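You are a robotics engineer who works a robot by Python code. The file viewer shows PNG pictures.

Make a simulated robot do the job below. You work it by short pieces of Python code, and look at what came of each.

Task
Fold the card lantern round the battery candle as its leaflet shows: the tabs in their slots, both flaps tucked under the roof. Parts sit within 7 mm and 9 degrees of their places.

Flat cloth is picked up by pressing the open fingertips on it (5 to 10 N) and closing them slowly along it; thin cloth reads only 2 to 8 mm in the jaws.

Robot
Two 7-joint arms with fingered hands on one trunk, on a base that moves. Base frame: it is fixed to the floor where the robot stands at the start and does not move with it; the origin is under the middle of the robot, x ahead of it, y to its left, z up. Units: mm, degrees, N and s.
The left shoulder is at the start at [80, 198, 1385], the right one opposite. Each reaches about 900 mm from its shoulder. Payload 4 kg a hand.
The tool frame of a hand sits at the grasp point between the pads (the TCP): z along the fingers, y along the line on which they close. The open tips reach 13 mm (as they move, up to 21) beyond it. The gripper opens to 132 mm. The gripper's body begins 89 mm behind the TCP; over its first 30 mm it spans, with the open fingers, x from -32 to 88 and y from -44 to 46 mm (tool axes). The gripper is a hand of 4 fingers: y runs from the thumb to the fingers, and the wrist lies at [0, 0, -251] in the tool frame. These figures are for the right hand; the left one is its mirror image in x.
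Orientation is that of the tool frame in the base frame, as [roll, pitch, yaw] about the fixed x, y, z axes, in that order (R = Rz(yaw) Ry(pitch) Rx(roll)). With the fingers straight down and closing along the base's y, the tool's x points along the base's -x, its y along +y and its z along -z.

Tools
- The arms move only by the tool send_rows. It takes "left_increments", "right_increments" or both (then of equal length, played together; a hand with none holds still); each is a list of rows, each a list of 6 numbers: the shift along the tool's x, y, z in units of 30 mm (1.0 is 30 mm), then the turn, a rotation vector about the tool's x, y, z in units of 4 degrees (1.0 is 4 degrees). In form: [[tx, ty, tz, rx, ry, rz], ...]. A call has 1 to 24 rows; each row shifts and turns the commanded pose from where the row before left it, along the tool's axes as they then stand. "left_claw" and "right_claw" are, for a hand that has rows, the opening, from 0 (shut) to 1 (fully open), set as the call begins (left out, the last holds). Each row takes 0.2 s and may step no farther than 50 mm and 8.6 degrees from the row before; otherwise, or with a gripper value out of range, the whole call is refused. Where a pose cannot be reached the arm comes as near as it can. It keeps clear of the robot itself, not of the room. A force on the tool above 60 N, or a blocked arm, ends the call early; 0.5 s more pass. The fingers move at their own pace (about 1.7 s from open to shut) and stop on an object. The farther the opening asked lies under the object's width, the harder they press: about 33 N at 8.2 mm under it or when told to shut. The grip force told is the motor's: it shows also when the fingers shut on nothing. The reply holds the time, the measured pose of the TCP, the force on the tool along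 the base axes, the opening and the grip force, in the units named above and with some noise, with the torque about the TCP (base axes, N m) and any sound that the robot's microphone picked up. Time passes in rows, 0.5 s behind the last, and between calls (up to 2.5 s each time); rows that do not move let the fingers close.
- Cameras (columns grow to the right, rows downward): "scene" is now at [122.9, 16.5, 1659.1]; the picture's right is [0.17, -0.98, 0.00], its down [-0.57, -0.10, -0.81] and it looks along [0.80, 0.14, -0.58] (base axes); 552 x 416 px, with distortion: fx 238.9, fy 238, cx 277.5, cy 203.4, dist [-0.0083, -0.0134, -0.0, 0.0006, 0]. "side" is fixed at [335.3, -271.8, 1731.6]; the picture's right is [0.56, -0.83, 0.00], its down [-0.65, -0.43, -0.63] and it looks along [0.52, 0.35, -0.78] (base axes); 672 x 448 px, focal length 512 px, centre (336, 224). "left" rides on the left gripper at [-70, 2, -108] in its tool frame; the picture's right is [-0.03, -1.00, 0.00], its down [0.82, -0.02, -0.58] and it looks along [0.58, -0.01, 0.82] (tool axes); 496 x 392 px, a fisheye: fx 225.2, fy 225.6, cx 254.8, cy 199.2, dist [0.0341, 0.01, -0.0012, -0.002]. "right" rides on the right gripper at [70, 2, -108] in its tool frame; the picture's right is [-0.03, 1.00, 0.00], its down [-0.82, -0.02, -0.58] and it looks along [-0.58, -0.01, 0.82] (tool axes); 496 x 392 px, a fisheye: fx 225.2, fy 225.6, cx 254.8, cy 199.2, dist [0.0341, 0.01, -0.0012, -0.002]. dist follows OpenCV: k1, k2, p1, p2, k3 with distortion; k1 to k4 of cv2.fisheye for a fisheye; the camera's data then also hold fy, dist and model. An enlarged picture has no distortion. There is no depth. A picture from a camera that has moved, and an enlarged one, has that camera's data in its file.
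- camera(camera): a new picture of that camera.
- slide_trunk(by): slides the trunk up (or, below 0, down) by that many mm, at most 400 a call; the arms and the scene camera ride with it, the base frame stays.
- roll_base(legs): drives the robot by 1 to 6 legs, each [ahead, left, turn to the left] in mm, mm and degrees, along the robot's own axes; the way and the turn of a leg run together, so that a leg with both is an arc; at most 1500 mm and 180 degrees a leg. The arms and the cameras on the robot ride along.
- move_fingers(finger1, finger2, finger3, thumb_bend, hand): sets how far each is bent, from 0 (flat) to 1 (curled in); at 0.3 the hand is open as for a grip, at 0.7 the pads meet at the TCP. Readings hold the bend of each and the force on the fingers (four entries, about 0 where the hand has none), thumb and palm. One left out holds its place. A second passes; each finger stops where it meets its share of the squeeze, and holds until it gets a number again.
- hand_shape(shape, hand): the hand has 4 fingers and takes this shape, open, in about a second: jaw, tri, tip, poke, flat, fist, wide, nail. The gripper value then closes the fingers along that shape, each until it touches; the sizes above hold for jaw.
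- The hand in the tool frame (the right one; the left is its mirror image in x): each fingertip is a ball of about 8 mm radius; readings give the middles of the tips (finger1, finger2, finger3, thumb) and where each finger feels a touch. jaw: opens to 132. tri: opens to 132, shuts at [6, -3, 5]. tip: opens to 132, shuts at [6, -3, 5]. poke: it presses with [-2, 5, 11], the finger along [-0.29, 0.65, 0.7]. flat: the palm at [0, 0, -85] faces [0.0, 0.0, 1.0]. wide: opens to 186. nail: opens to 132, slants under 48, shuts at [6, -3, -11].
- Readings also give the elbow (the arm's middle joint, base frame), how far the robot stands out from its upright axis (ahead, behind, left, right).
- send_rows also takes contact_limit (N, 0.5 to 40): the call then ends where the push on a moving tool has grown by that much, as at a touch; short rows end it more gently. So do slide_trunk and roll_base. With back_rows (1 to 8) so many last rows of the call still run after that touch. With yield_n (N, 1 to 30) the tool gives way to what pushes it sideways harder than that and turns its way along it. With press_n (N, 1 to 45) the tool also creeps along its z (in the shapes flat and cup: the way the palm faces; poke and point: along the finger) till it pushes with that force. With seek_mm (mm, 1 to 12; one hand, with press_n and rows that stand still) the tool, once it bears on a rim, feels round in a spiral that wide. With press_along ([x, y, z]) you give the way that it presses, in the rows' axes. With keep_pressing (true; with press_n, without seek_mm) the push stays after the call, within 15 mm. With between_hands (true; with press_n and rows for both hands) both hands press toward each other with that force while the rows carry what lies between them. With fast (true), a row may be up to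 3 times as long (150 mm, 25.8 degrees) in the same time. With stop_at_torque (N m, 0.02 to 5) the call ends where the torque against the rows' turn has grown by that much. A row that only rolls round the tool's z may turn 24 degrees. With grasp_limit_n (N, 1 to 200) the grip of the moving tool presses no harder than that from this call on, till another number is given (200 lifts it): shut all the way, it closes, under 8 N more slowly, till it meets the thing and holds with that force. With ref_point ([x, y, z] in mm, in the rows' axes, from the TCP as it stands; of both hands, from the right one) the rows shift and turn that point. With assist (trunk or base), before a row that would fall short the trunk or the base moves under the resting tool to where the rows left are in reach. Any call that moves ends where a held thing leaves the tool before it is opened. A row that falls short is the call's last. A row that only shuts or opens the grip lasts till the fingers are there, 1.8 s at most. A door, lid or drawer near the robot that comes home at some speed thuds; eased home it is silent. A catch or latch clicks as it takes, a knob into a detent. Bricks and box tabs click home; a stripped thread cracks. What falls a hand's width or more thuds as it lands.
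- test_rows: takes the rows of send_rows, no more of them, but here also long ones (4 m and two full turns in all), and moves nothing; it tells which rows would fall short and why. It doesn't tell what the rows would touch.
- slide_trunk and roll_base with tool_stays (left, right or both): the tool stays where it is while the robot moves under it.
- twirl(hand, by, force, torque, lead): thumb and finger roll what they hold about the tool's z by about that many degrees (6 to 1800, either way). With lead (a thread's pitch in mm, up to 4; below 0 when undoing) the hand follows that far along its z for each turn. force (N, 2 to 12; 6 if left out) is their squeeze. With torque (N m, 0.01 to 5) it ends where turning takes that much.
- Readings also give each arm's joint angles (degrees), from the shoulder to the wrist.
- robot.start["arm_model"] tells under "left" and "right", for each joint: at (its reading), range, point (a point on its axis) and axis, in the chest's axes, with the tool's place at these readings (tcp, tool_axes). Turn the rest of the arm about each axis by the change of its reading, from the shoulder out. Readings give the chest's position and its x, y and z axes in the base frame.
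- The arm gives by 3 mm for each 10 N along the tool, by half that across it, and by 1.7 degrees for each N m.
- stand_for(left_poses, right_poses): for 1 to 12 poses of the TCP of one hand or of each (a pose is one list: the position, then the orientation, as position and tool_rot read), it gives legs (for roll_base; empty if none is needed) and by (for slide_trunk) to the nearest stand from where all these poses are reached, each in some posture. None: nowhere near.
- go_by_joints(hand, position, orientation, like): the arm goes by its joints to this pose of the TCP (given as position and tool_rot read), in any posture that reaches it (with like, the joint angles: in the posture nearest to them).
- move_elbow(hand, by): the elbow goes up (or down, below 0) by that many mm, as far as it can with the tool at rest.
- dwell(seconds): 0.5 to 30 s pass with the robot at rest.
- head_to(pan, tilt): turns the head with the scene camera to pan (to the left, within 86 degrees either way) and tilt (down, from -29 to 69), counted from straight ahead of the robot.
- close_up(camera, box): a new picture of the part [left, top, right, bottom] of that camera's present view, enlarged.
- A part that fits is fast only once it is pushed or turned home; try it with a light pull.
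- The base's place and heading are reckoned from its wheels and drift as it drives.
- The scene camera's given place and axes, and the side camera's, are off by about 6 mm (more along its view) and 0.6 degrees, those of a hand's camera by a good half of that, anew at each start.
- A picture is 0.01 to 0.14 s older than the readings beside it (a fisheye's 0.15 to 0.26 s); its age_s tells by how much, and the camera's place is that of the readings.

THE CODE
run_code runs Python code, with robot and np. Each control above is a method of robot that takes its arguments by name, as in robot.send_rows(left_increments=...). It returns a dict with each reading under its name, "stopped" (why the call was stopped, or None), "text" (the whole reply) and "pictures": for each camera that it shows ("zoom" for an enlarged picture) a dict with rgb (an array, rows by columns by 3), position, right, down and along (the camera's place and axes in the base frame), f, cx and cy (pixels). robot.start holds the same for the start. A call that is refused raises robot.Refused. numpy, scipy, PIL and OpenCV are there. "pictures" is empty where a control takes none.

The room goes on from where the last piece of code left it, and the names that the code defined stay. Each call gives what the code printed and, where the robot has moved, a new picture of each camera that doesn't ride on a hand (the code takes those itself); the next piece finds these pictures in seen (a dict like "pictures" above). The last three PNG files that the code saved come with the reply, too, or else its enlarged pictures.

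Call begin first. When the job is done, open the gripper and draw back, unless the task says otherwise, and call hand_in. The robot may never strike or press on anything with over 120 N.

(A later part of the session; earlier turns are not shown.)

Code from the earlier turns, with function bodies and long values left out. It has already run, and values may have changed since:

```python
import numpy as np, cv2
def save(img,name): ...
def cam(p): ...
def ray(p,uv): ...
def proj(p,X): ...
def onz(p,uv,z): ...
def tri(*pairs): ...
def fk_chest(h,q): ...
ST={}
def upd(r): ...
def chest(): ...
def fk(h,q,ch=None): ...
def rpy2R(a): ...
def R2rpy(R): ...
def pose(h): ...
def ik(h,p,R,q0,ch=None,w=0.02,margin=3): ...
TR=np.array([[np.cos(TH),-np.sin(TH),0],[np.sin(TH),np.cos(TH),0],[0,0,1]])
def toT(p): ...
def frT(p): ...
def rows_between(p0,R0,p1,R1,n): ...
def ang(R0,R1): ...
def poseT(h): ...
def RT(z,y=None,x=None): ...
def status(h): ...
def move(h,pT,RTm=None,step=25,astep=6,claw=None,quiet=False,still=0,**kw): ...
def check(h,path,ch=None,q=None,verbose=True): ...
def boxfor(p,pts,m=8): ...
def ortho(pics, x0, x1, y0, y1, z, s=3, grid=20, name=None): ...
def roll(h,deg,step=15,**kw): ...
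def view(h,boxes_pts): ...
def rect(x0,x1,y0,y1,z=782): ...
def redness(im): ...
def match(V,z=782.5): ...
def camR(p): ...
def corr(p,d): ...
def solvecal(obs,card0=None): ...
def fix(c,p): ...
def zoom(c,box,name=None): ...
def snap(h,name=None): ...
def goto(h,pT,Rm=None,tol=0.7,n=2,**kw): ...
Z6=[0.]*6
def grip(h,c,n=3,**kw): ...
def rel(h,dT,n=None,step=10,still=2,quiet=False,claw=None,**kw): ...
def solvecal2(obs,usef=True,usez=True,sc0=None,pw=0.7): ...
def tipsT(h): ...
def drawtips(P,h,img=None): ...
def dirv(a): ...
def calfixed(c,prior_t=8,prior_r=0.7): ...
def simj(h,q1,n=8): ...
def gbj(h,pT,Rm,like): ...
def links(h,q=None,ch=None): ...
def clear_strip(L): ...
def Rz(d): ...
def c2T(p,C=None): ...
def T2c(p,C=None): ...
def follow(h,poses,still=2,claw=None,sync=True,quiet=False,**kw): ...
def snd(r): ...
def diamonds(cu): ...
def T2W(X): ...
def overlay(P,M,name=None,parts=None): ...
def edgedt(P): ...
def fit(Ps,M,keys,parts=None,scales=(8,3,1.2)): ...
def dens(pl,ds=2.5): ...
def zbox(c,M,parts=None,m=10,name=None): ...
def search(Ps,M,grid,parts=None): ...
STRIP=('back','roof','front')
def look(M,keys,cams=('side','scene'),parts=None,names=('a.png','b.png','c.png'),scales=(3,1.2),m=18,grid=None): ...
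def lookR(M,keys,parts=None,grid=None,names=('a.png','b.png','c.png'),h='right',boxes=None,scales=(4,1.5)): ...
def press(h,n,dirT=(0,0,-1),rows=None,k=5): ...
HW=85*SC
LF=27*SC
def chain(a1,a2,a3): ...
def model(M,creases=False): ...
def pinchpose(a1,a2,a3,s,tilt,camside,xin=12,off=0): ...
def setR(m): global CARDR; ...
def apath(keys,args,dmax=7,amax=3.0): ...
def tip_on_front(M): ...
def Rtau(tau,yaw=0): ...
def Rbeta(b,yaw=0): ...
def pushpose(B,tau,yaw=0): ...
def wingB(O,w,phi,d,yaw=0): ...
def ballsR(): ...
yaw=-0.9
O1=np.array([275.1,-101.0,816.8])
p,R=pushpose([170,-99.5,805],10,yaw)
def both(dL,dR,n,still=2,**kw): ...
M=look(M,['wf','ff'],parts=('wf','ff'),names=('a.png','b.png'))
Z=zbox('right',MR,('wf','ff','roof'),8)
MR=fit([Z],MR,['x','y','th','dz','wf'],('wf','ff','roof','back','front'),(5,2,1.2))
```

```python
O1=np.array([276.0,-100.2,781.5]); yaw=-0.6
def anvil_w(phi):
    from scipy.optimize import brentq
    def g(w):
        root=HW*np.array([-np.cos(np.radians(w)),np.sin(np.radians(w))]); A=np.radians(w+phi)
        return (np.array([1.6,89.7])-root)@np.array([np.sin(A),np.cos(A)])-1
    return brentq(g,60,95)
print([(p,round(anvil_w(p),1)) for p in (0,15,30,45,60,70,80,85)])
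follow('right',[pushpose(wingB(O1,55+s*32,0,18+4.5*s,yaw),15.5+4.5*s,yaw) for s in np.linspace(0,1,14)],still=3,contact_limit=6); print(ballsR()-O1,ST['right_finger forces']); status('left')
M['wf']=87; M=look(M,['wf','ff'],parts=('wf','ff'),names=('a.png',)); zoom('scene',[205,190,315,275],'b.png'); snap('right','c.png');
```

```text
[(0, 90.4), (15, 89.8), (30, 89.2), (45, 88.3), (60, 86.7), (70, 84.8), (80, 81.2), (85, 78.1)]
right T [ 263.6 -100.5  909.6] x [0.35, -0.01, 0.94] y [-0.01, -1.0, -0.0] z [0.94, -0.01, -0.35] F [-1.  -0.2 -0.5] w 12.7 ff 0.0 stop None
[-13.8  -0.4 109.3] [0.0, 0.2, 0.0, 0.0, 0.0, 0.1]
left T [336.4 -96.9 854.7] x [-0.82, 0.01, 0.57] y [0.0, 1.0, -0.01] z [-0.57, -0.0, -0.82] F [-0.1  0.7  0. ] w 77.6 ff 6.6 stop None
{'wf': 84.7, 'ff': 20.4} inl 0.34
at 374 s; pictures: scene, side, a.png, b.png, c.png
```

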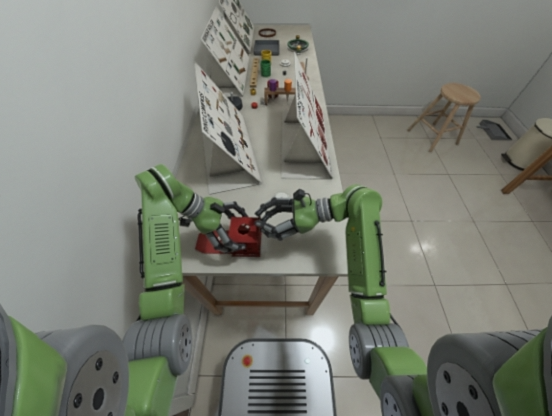

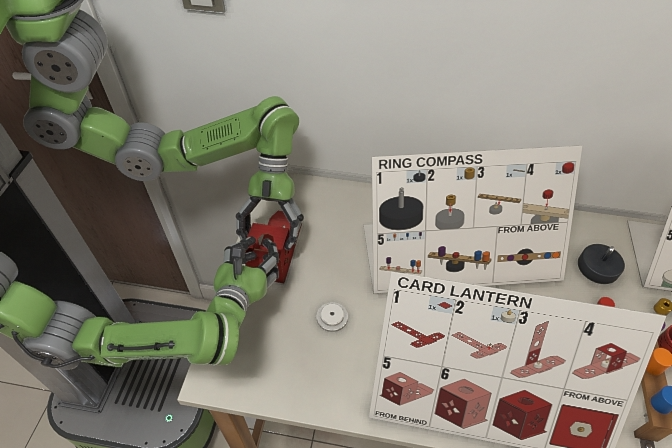

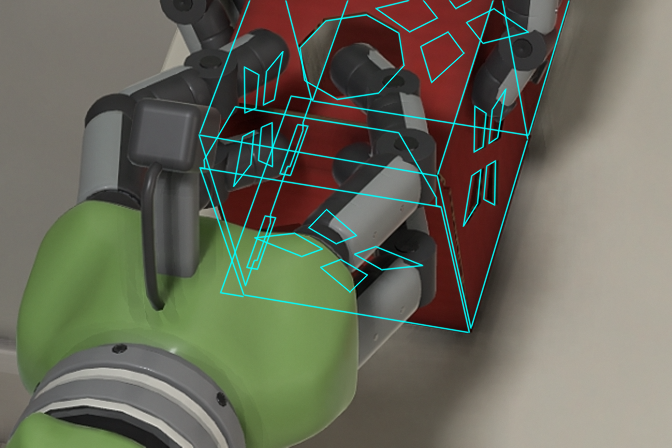

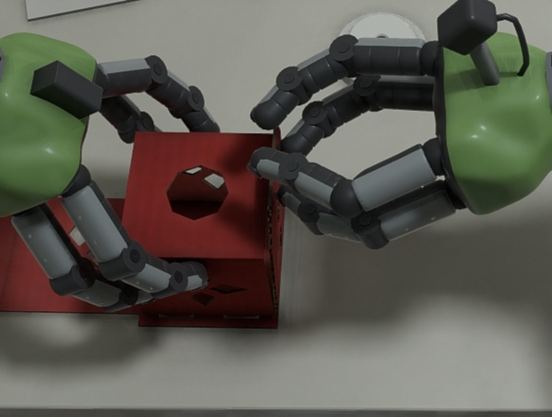

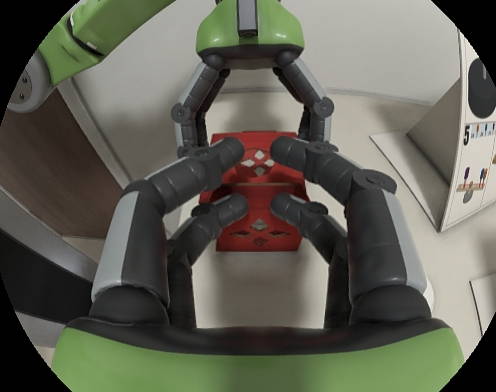

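```python
r=upd(robot.move_fingers(finger1=0.52,thumb_bend=0.52,hand='right')); print(ST['right_fingertips'])
def wpath(keys,O,yaw,dmax=1.5,amax=2):
    out=[]
    for k0,k1 in zip(keys[:-1],keys[1:]):
        k0=np.array(k0,float);k1=np.array(k1,float)
        ps=[wingB(O,*(k0+(k1-k0)*s)[:3],yaw) for s in np.linspace(0,1,7)]
        n=int(max(1,np.ceil(np.linalg.norm(np.diff(ps,axis=0),axis=1).sum()/dmax),np.ceil(abs(k1[3]-k0[3])/amax)))
        for i in range(n):
            k=k0+(k1-k0)*(i+1)/n; out.append(pushpose(wingB(O,*k[:3],yaw),k[3],yaw))
    return out
def invB(O,B=None,yaw=0):
    B=ballsR() if B is None else B; return (B-O)@Rz(yaw)
def rep():
    r=upd(robot.dwell(seconds=0.6)); snd(r); print('ball',invB(O1,yaw=yaw),'ff',ST['right_finger forces'],'FR',np.array(ST['right_force'])@TR,'FL',np.array(ST['left_force'])@TR,'L',poseT('left')[0])
follow('right',wpath([(87,0,22.5,20),(90,5,22,21),(89.2,30,19.8,28),(88.3,45,18.4,32)],O1,yaw),still=2,contact_limit=8); rep()
zoom('scene',[225,205,295,260],'a.png'); zoom('right',[190,120,330,260],'b.png'); zoom('left',[170,160,340,290],'c.png');
```

```text
[[17.9, 30.0, 5.9], [-18.1, 14.7, 5.1], [-18.1, -14.3, 5.3], [18.5, -38.4, 4.8]]
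right T [ 281.5 -100.1  906.4] x [0.53, -0.0, 0.85] y [-0.01, -1.0, 0.01] z [0.85, -0.02, -0.53] F [-5.7 -0.5  3.6] w 60.0 ff 3.4 stop None
ball [  0.3  -0.2 106.8] ff [0.0, 3.4, 3.6, 0.0, 0.0, 0.0] FR [-6.3  0.6  4. ] FL [ 3.7 -0.8 -1.4] L [337.  -97.1 855.1]
at 379 s; pictures: scene, side, a.png, b.png, c.png
```

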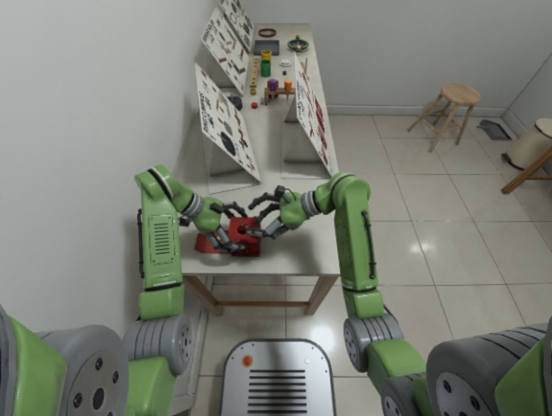

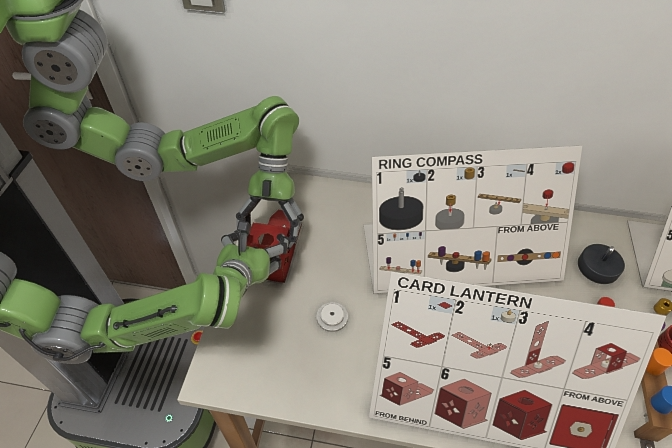

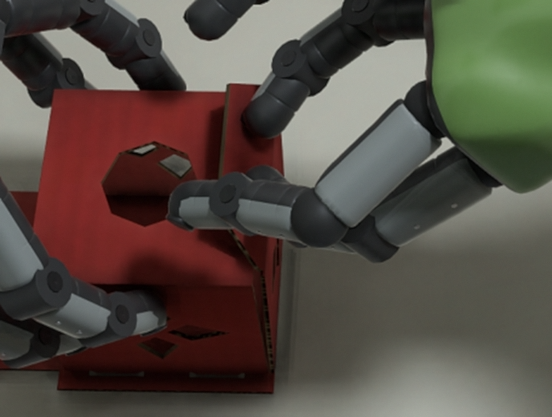

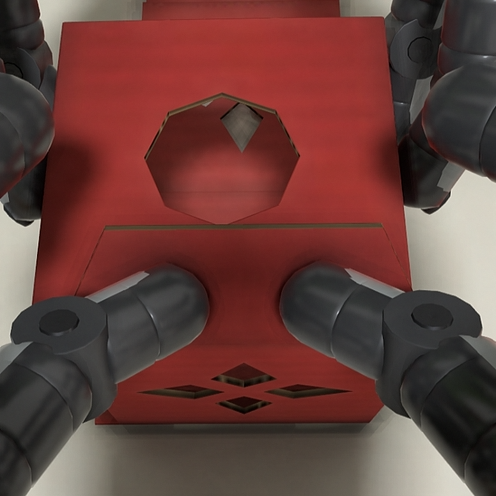

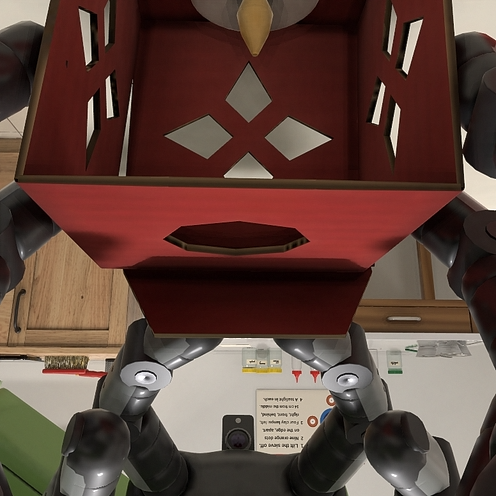

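```python
ZL=zoom('left',[170,160,340,290]); ZR=zoom('right',[190,120,330,260]); ZS=zoom('scene',[225,205,295,260])
print(ZL['f'],toT(ZL['position']),ZR['f'],toT(ZR['position']))
def prof(P,uv):
    o,d=ray(P,uv); o=toT(o); d=d@TR; return o,d
def atz(P,uv,z): return toT(onz(P,uv,z))
def atx(P,uv,x): o,d=prof(P,uv); return o+d*(x-o[0])/d[0]
def aty(P,uv,y): o,d=prof(P,uv); return o+d*(y-o[1])/d[1]
print('L roof near edge',atz(ZL,(103,267),871.5),atz(ZL,(390,265),871.5),'far edge',atz(ZL,(16,181),871.5),atz(ZL,(462,190),871.5))
print('R roof far edge',atz(ZR,(62,22),871.5),atz(ZR,(384,19),871.5))
print('R tip',[atz(ZR,(245,228),z) for z in (880,885,890)],'width',[np.linalg.norm(atz(ZR,(106,228),z)-atz(ZR,(384,227),z)) for z in (880,885,890)])
print('L tip',[atx(ZL,(250,336),x) for x in (290,295,300)])
print('tri',toT(tri((ZL,(250,336)),(ZR,(245,228)))[0]))
Mx=dict(MR,wf=88.3,ff=45); overlay(ZR,Mx,'a.png'); overlay(ZS,dict(M,wf=88.3,ff=45),'b.png');
```

```text
597.1 [459.8 -95.8 905.5] 744.7 [ 226.4 -100.  1015.4]
L roof near edge [288.3 -57.5 871.5] [ 292.7 -139.4  871.5] far edge [362.8 -58.  871.5] [ 359.4 -136.   871.5]
R roof far edge [357.7 -58.6 871.5] [ 355.4 -137.8  871.5]
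R tip [array([ 295., -102.,  880.]), array([ 292.5, -101.9,  885. ]), array([ 290. , -101.8,  890. ])] width [np.float64(56.500210470868545), np.float64(54.41322032976915), np.float64(52.326230188669776)]
L tip [array([290. , -99.7, 890.8]), array([295. , -99.6, 891.2]), array([300. , -99.5, 891.7])]
tri [ 289.5 -100.8  890.8]
at 379 s; pictures: a.png, b.png
```

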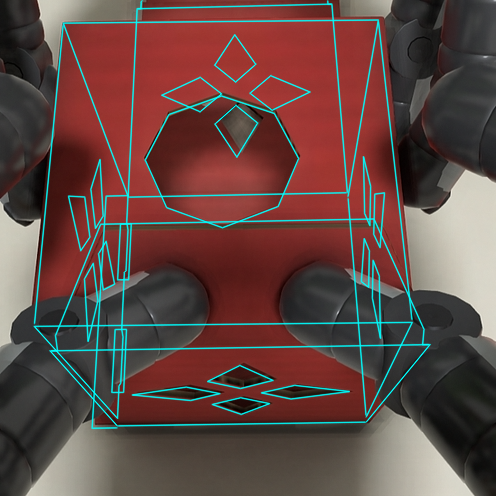

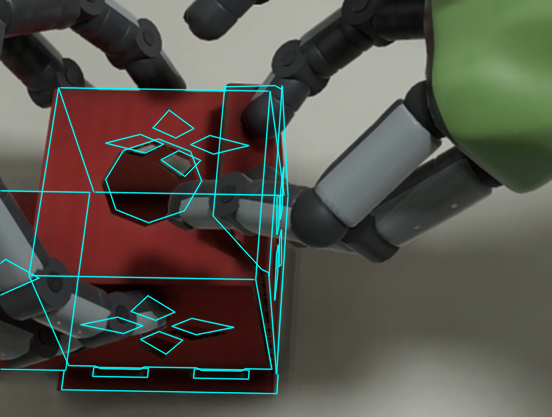

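```python
def flapstate(names=('a.png','b.png','c.png')):
    global ZL,ZR,ZS
    ZS=zoom('scene',[225,205,295,260],names[0]); ZR=zoom('right',[190,120,330,260],names[1]); ZL=zoom('left',[170,160,340,290],names[2])
follow('right',wpath([(88.5,40,18.6,32),(86.7,60,17.3,36),(84,70,16.4,39)],O1,yaw),still=2,contact_limit=10); rep()
print('wanted',wingB([0,0,0],84,70,16.4))
flapstate()
```

```text
right T [287.  -99.3 903.8] x [0.63, -0.01, 0.78] y [-0.01, -1.0, 0.0] z [0.78, -0.01, -0.63] F [-4.7 -0.2 10. ] w 60.0 ff 5.5 stop None
ball [  3.1   1.4 105.6] ff [0.1, 5.3, 5.3, 0.1, 0.0, 0.1] FR [-6.1 -0.2  9.8] FL [ 6.3 -0.4 -1.4] L [337.6 -96.4 855. ]
wanted [  1.7   0.  101.5]
at 382 s; pictures: scene, side, a.png, b.png, c.png
```

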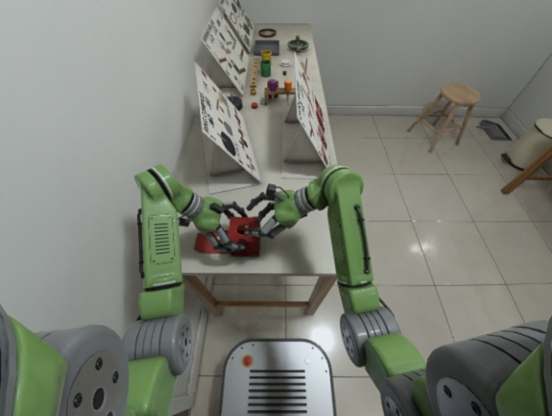

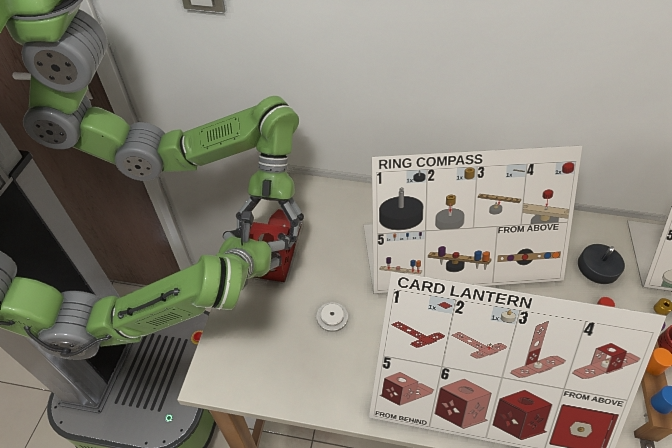

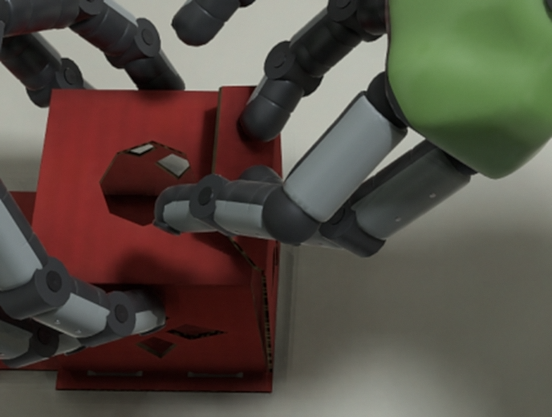

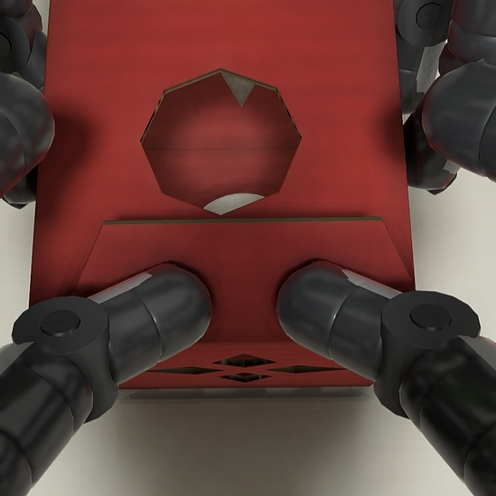

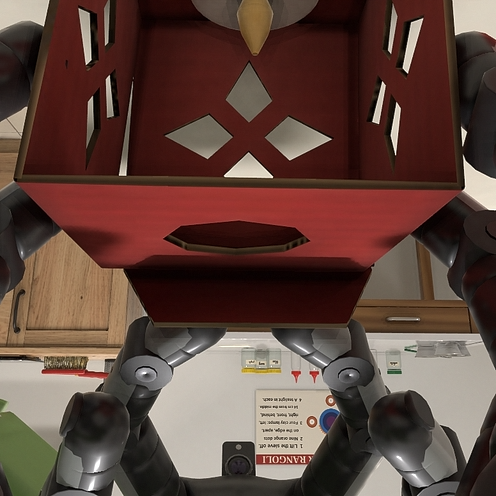

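```python
rel('right',[-8,0,0],step=1,still=1); rep(); flapstate()
```

```text
right T [ 280.5 -100.7  900.3] x [0.63, -0.01, 0.78] y [-0.01, -1.0, -0.01] z [0.78, -0.0, -0.63] F [-1.5  0.9  1.4] w 60.0 ff 0.9 stop None
ball [ -2.7  -0.2 101.2] ff [0.0, 0.3, 1.2, 0.0, 0.0, 0.1] FR [-2.2  0.1  1.2] FL [ 0.7  0.3 -0.4] L [336.2 -96.4 855. ]
at 384 s; pictures: scene, side, a.png, b.png, c.png
```

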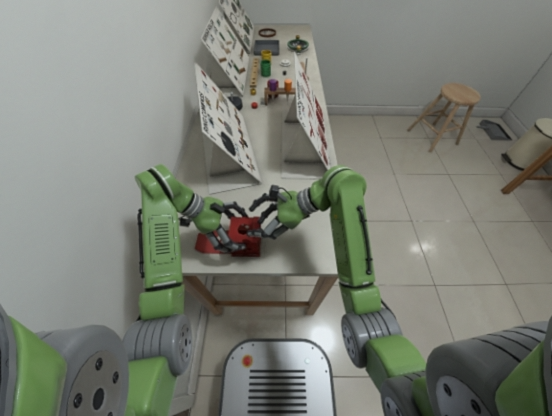

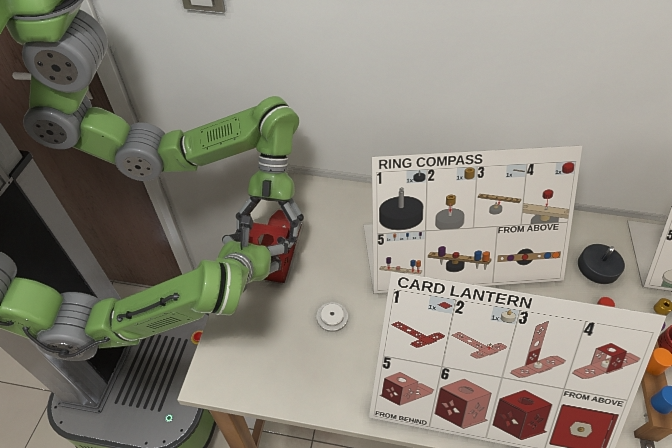

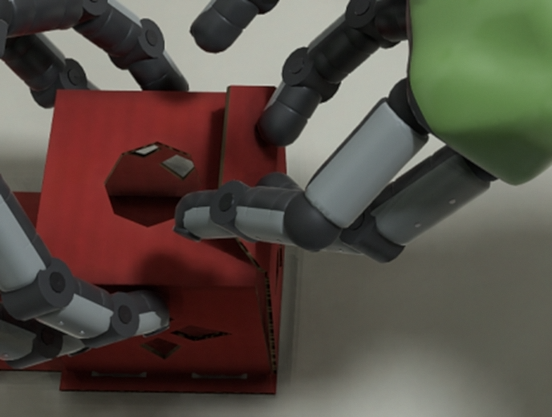

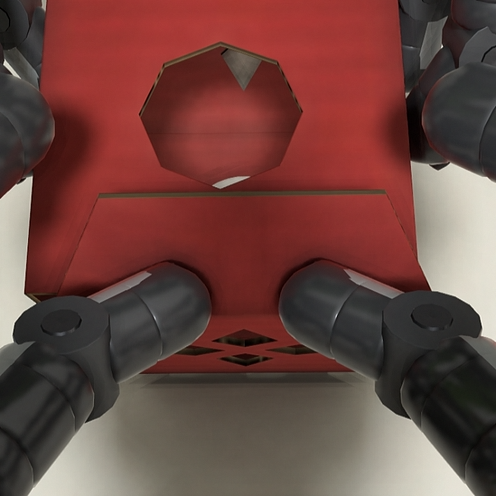

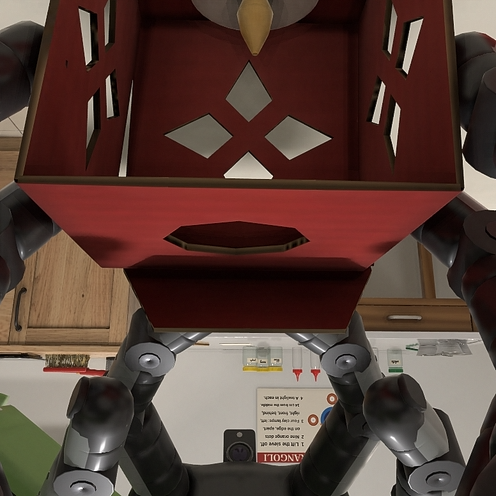

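```python
def ballto(B,tau,step=1.5,**kw):
    p,R=pushpose(O1+Rz(yaw)@np.array(B,float),tau,yaw); return move('right',p,R,step=step,astep=2,quiet=True,**kw)
ballto(wingB([0,0,0],88,40,12)+[-1,0,1],39)
ballto(wingB([0,0,0],88,40,24)+[-1,0,1],39)
ballto(wingB([0,0,0],88,46,24),39,step=1,still=1); rep()
follow('right',wpath([(88,46,24,39),(86.5,60,20.5,40),(84,70,18,41)],O1,yaw,dmax=1),still=1,contact_limit=7); rep()
print('wanted',wingB([0,0,0],84,70,18))
flapstate()
```

```text
ball [  6.8   0.3 110. ] ff [0.0, 1.4, 1.7, 0.0, 0.1, 0.0] FR [-2.6 -0.1  1.7] FL [ 3. -0.  0.] L [337.6 -97.5 855.4]
right T [286.3 -99.5 902.8] x [0.66, -0.01, 0.75] y [-0.01, -1.0, -0.0] z [0.75, -0.0, -0.66] F [-3.   0.4  5.8] w 60.0 ff 3.2 stop None
ball [  1.8  -0.  104.6] ff [0.0, 2.8, 2.7, 0.0, 0.1, 0.0] FR [-2.5  0.5  4.6] FL [ 2.3 -0.3 -1.8] L [337.3 -97.2 855.4]
wanted [  3.2   0.  102.2]
at 392 s; pictures: scene, side, a.png, b.png, c.png
```

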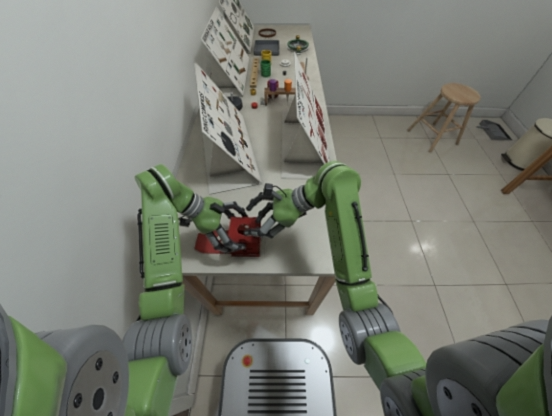

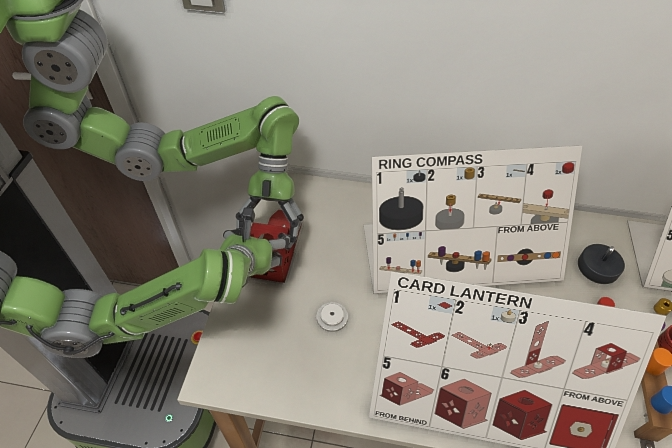

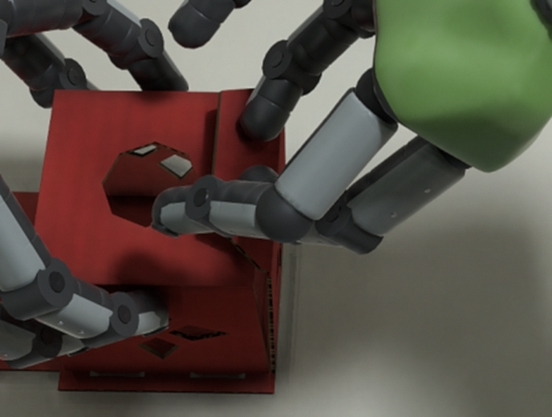

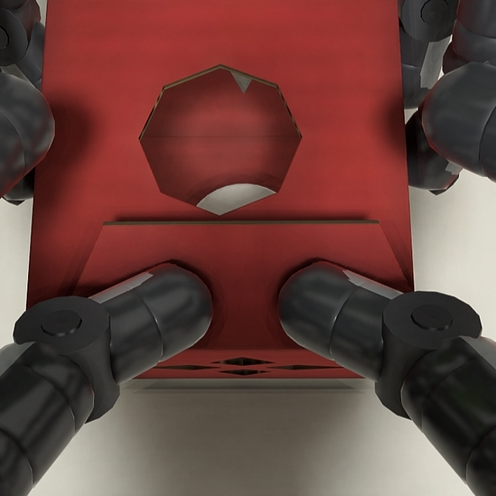

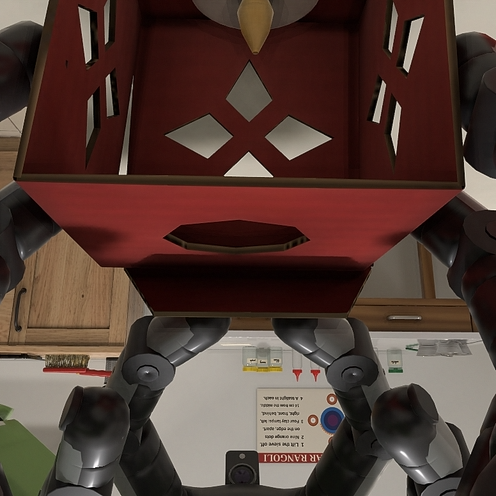

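```python
def tipest(rowL,rowR):
    X,e=tri((ZL,(250,rowL)),(ZR,(243,rowR))); q=toT(X)-O1
    r=np.hypot(q[0],q[2]); phi=np.degrees(np.arccos(np.clip((r*r-HW**2-LF**2)/(2*HW*LF),-1,1)))
    a=np.degrees(np.arctan2(q[2],-q[0])); w=a-np.degrees(np.arctan2(LF*np.sin(np.radians(phi)),HW+LF*np.cos(np.radians(phi))))
    print('tip',q,'w %.1f phi %.1f'%(w,phi))
tipest(314,222)
rel('right',[-6,0,-2.5],step=0.8,still=1,contact_limit=6); rep()
rel('right',[-6,0,-2.5],step=0.8,still=1,contact_limit=6); rep()
flapstate()
```

```text
tip [ 18.7  -1.6 104.6] w 88.5 phi 50.9
right T [ 281.9 -102.4  899.3] x [0.66, -0.01, 0.75] y [-0.0, -1.0, -0.0] z [0.75, -0.0, -0.66] F [-2.1  0.3  4. ] w 60.0 ff 2.0 stop None
ball [ -2.5  -2.4 101. ] ff [0.0, 3.4, 0.6, 0.0, 0.1, 0.0] FR [-1.8 -0.9  4.1] FL [ 2.4  0.5 -0.7] L [335.9 -96.4 854.9]
right T [ 280.  -100.7  899.1] x [0.66, -0.01, 0.75] y [-0.01, -1.0, -0.0] z [0.75, -0.0, -0.66] F [-0.3  0.1  1.2] w 60.0 ff 1.0 stop stopped in row 3 (right hand): the held thing left the tool; the commanded pose is now the measured one
ball [ -4.2  -0.6 100.9] ff [0.0, 1.3, 0.0, 0.1, 0.0, 0.0] FR [-1.   0.5  1.7] FL [ 0.5  1.2 -0.8] L [335.9 -96.5 854.9]
at 396 s; pictures: scene, side, a.png, b.png, c.png
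```

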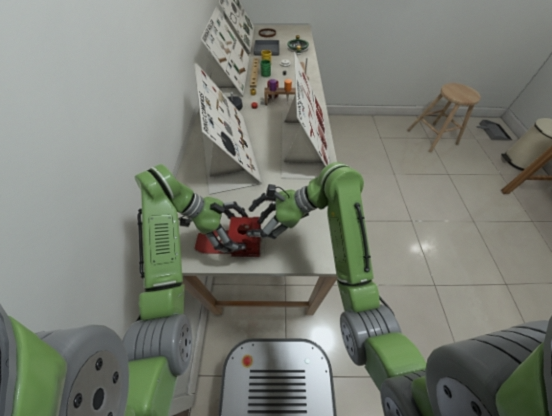

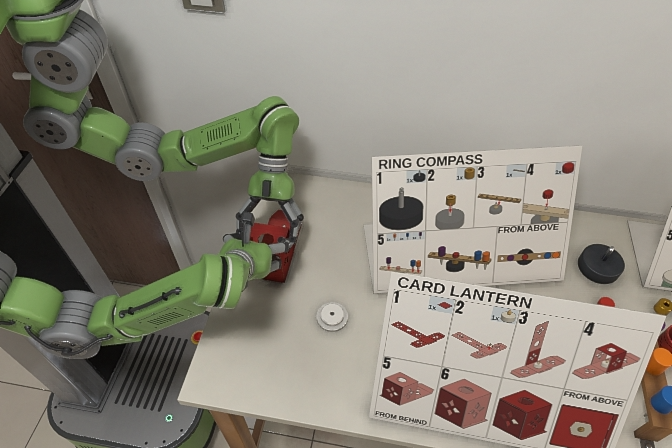

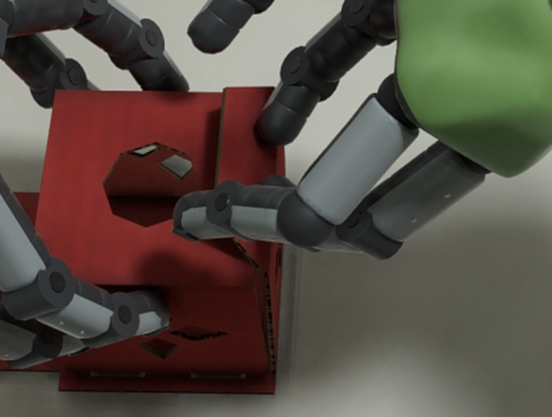

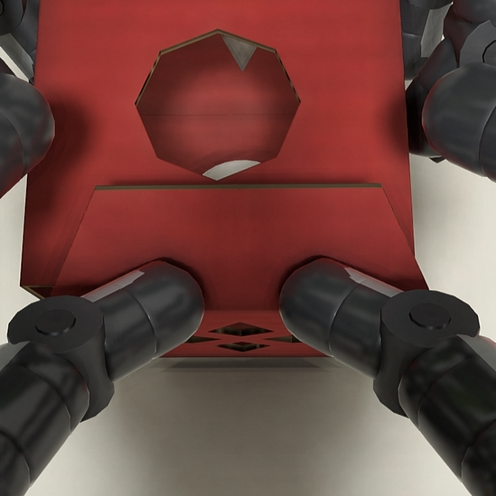

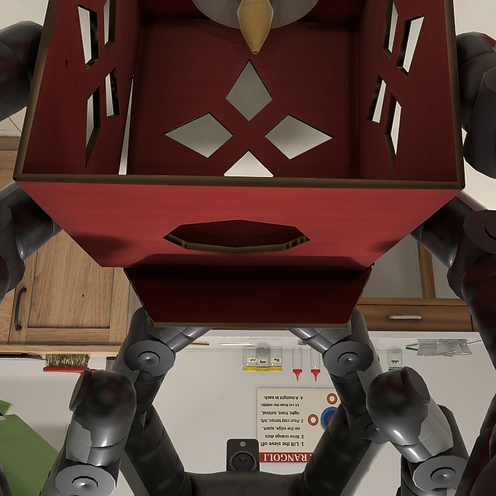

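```python
ballto([-20,0,100],36,step=2); ballto([-50,0,92],32,step=3); ballto([-72,0,92],30,step=3)
r=upd(robot.move_fingers(finger1=0.5,thumb_bend=0.5,finger2=0.665,finger3=0.665,hand='right')); print(ST['right_fingertips'])
ballto([-72,0,112],30,step=4,still=4); rep()
M.update(wf=58,ff=38)
M=look(M,['x','y','th'],parts=('base','wn','fn','roof','front'),names=())
M=look(M,['wf','ff'],parts=('wf','ff'),names=(),grid={'wf':np.arange(-8,9,2),'ff':np.arange(-10,11,5)})
ZS=zoom('scene',[225,200,315,270]); overlay(ZS,M,'a.png')
MR.update(wf=M['wf'],ff=M['ff'])
ZR=zoom('right',[180,80,340,270],'b.png')
MR=fit([ZR],MR,['x','y','th','wf','ff'],('wf','ff','roof'),(5,2,1.2)); overlay(ZR,MR,'c.png');
```

```text
[[18.3, 41.5, 5.0], [-17.8, 14.3, 6.3], [-18.0, -13.8, 4.8], [18.1, -39.5, 5.3]]
ball [-71.2  -0.2 111.6] ff [0.0, 0.0, 0.1, 0.0, 0.1, 0.0] FR [ 0.4 -0.3  0.5] FL [-1.2 -0.   0. ] L [335.5 -96.5 855. ]
{'x': 320.4, 'y': -102.1, 'th': 178.7} inl 0.28
{'wf': 66.8, 'ff': 31.6} inl 0.65
{'x': 316.5, 'y': -102.3, 'th': 179.7, 'wf': 61.5, 'ff': 67.7} inl 0.59
at 407 s; pictures: scene, side, a.png, b.png, c.png
```

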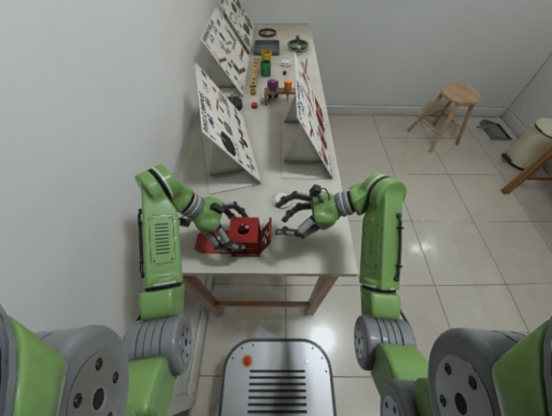

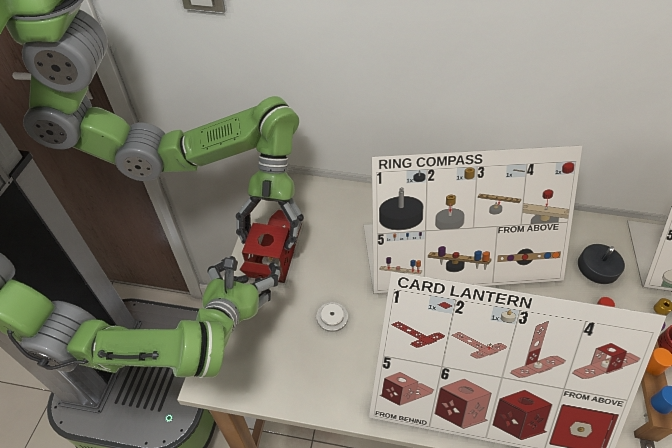

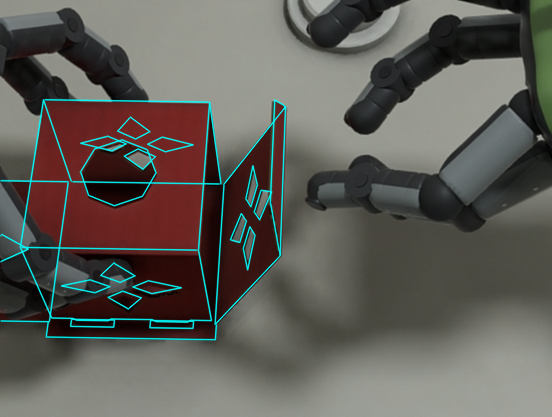

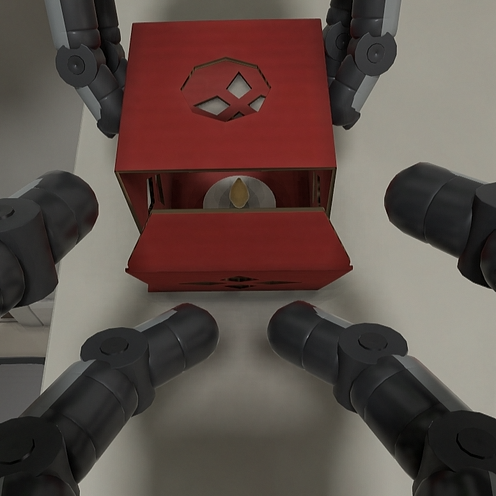

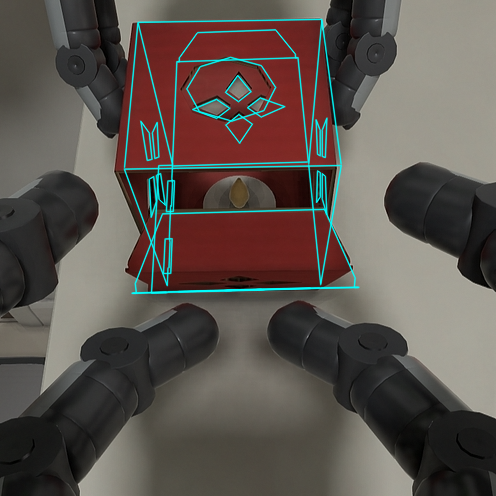

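```python
print(atz(ZR,(238,213),781.5+107.2)-O1)
def corner(w,phi):
    t=lambda a:np.array([-np.cos(np.radians(a)),0,np.sin(np.radians(a))]); A=np.radians(w+phi)
    return HW*t(w)+LF*t(w+phi)+np.array([-np.sin(A),0,-np.cos(A)])
c=corner(67,31.5); print(c)
ballto([-60,0,124],42,step=4); ballto(c+[-2.5,0,14],42,step=4,still=4); rep()
flapstate(); save(drawtips(ZR,'right'),'b.png')
```

```text
[-32.5  -0.2 107.2]
[-30.8   0.  107.2]
ball [-34.6   0.1 121.2] ff [0.0, 0.0, 0.0, 0.1, 0.1, 0.1] FR [ 0.  -0.7  0.1] FL [ 0.5 -0.2  0. ] L [335.6 -96.5 854.9]
at 411 s; pictures: scene, side, a.png, c.png, b.png
```

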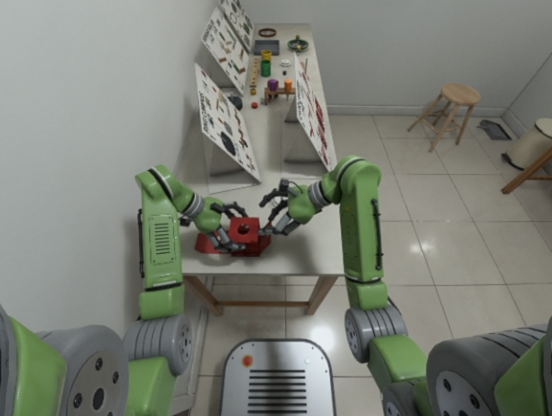

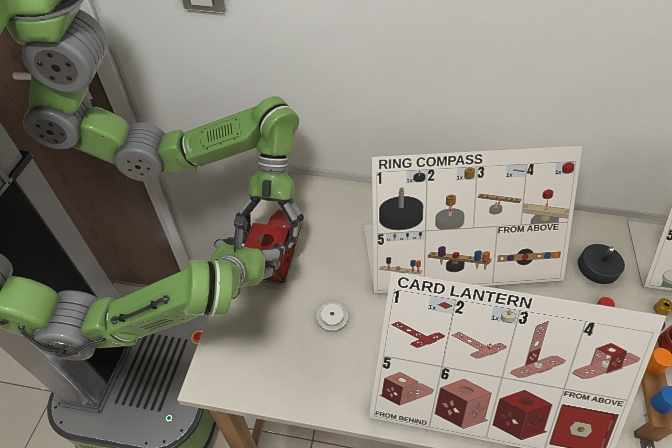

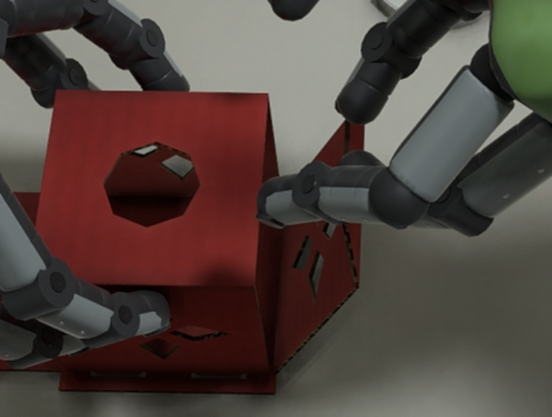

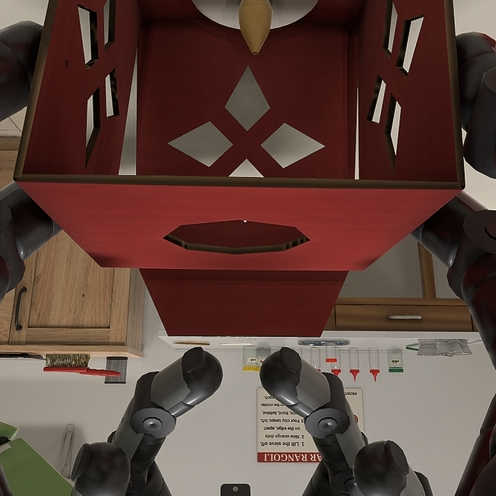

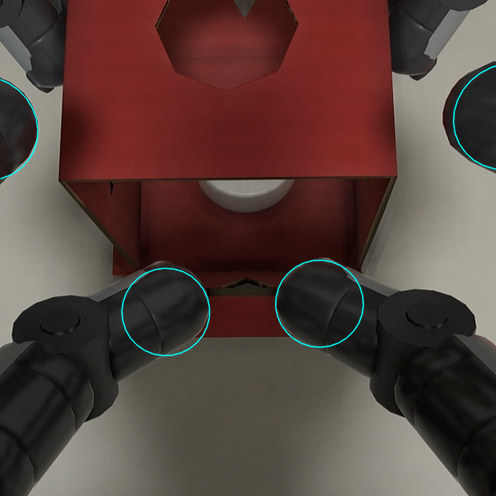

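```python
def relpath(h,pts,still=2,**kw):
    R=poseT(h)[1]; rows=[[float(v) for v in R.T@(Rz(yaw)@(b-a))/30]+[0.,0.,0.] for a,b in zip(pts[:-1],pts[1:])]+[Z6]*still
    i=0
    while i<len(rows):
        r=upd(robot.send_rows(**{h+'_increments':rows[i:i+24]},**kw)); snd(r)
        if r['stopped']:
            print(r['stopped']); break
        i+=24
    return r
rel('right',[1.8,0,-3],step=1,still=3); ZR=zoom('right',[190,120,330,260],'a.png')
pts=[corner(67,31.5)+[0,0,1]]+[corner(67-4*s,31.5+43.5*s) for s in np.linspace(0,1,15)]
relpath('right',pts,contact_limit=8); rep()
flapstate(('d.png','b.png','c.png'))
```

```text
right T [251.8 -98.4 915.6] x [0.67, -0.01, 0.74] y [-0.01, -1.0, -0.0] z [0.74, -0.01, -0.67] F [ 0.5 -0.6  0.1] w 66.1 ff 0.1 stop None
ball [-21.    0.5 106.2] ff [0.0, 0.0, 0.1, 0.1, 0.0, 0.0] FR [-0.3  0.3  0.2] FL [-0.8 -0.4  1. ] L [335.6 -96.5 854.9]
at 417 s; pictures: scene, side, d.png, b.png, c.png
```

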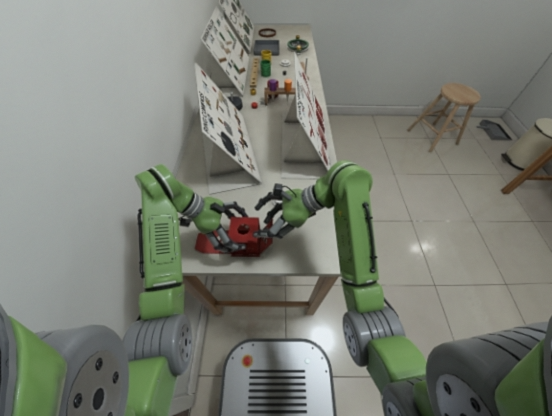

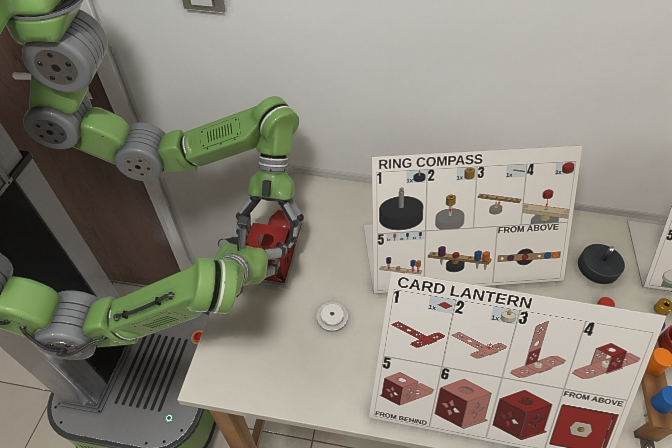

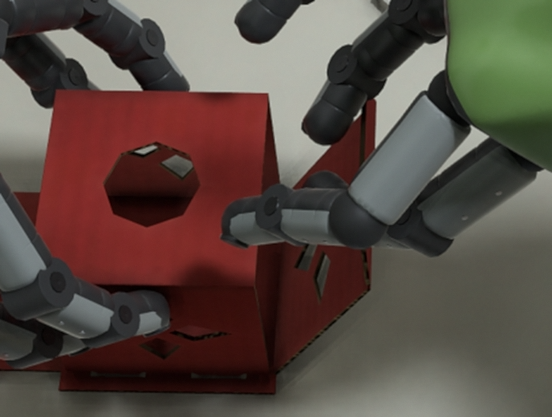

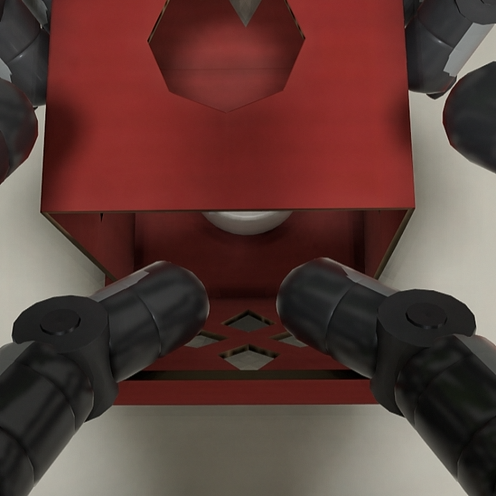

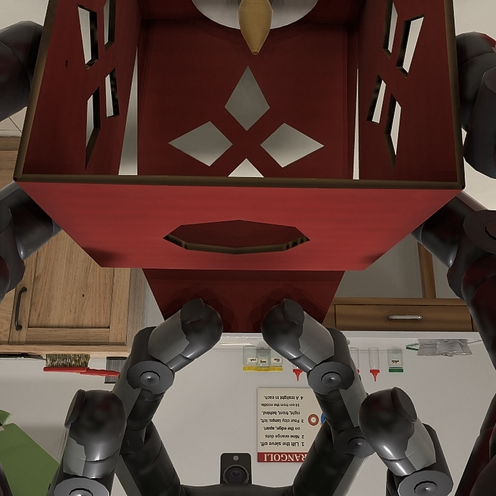

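View /workdir/runs/start0/a.png

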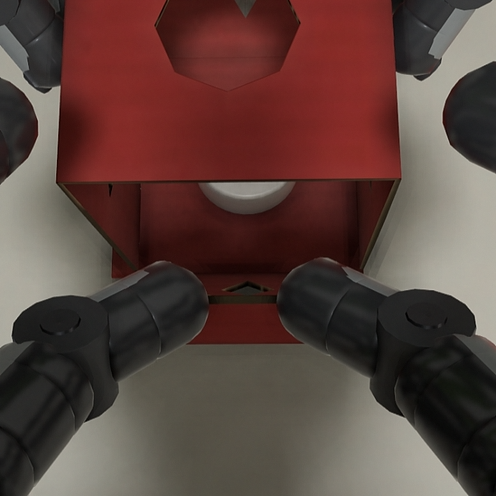

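```python
rel('right',[2,0,18],step=3,still=0,quiet=True)
ballto([-34.5,0,122],42,step=3,still=4); rep()
flapstate(); print(atz(ZR,(243,296),781.5+107.2)-O1)
```

```text
ball [-33.3  -0.5 122.4] ff [0.0, 0.0, 0.0, 0.0, 0.0, 0.0] FR [ 0.1 -0.  -0.6] FL [ 0.4 -0.1 -0.3] L [335.6 -96.5 854.9]
[-30.   -1.3 107.2]
at 422 s; pictures: scene, side, a.png, b.png, c.png
```

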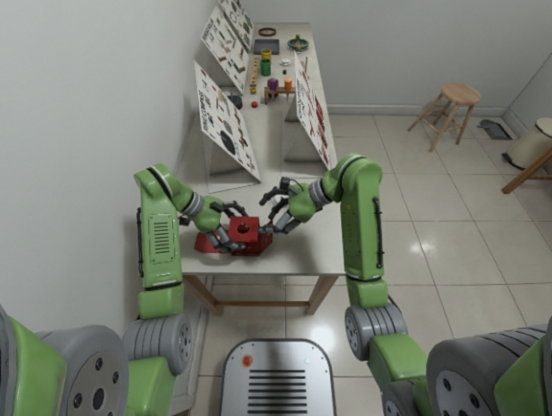

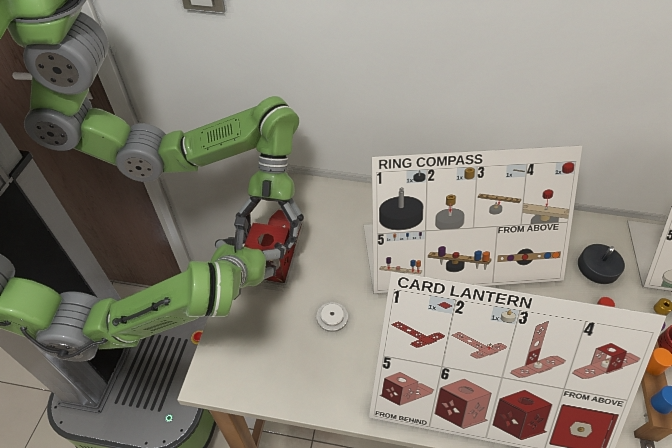

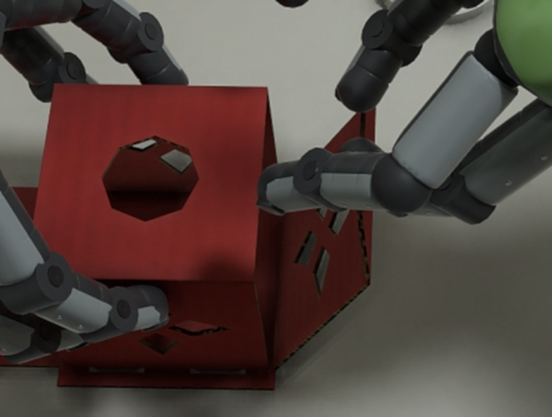

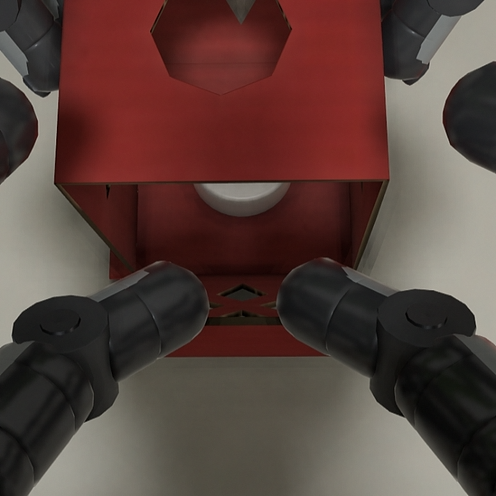

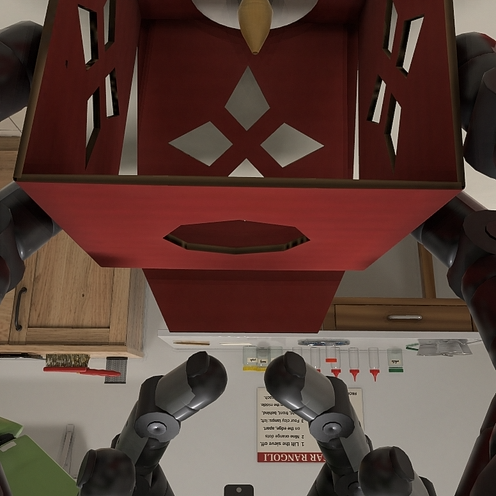

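```python
cn=atz(ZR,(243,326),781.5+105.8)-O1; print(cn)
b=invB(O1,yaw=yaw); tgt=cn+11*np.array([-np.cos(np.radians(71)),0,np.sin(np.radians(71))]); d=tgt-b; d[1]=0; print(d)
rel('right',d,step=1.2,still=4); rep(); flapstate()
```

```text
[-35.9  -1.1 105.8]
[-6.2  0.  -6.2]
right T [243.6 -99.6 914.5] x [0.66, -0.01, 0.75] y [-0.01, -1.0, -0.0] z [0.75, -0.0, -0.66] F [ 0.6 -0.7  1.4] w 66.1 ff 0.1 stop None
ball [-40.2   0.1 115.9] ff [0.0, 0.0, 0.0, 0.1, 0.0, 0.1] FR [ 0.4  0.8 -0.6] FL [-0.   0.2  0. ] L [335.6 -96.5 854.9]
at 425 s; pictures: scene, side, a.png, b.png, c.png
```

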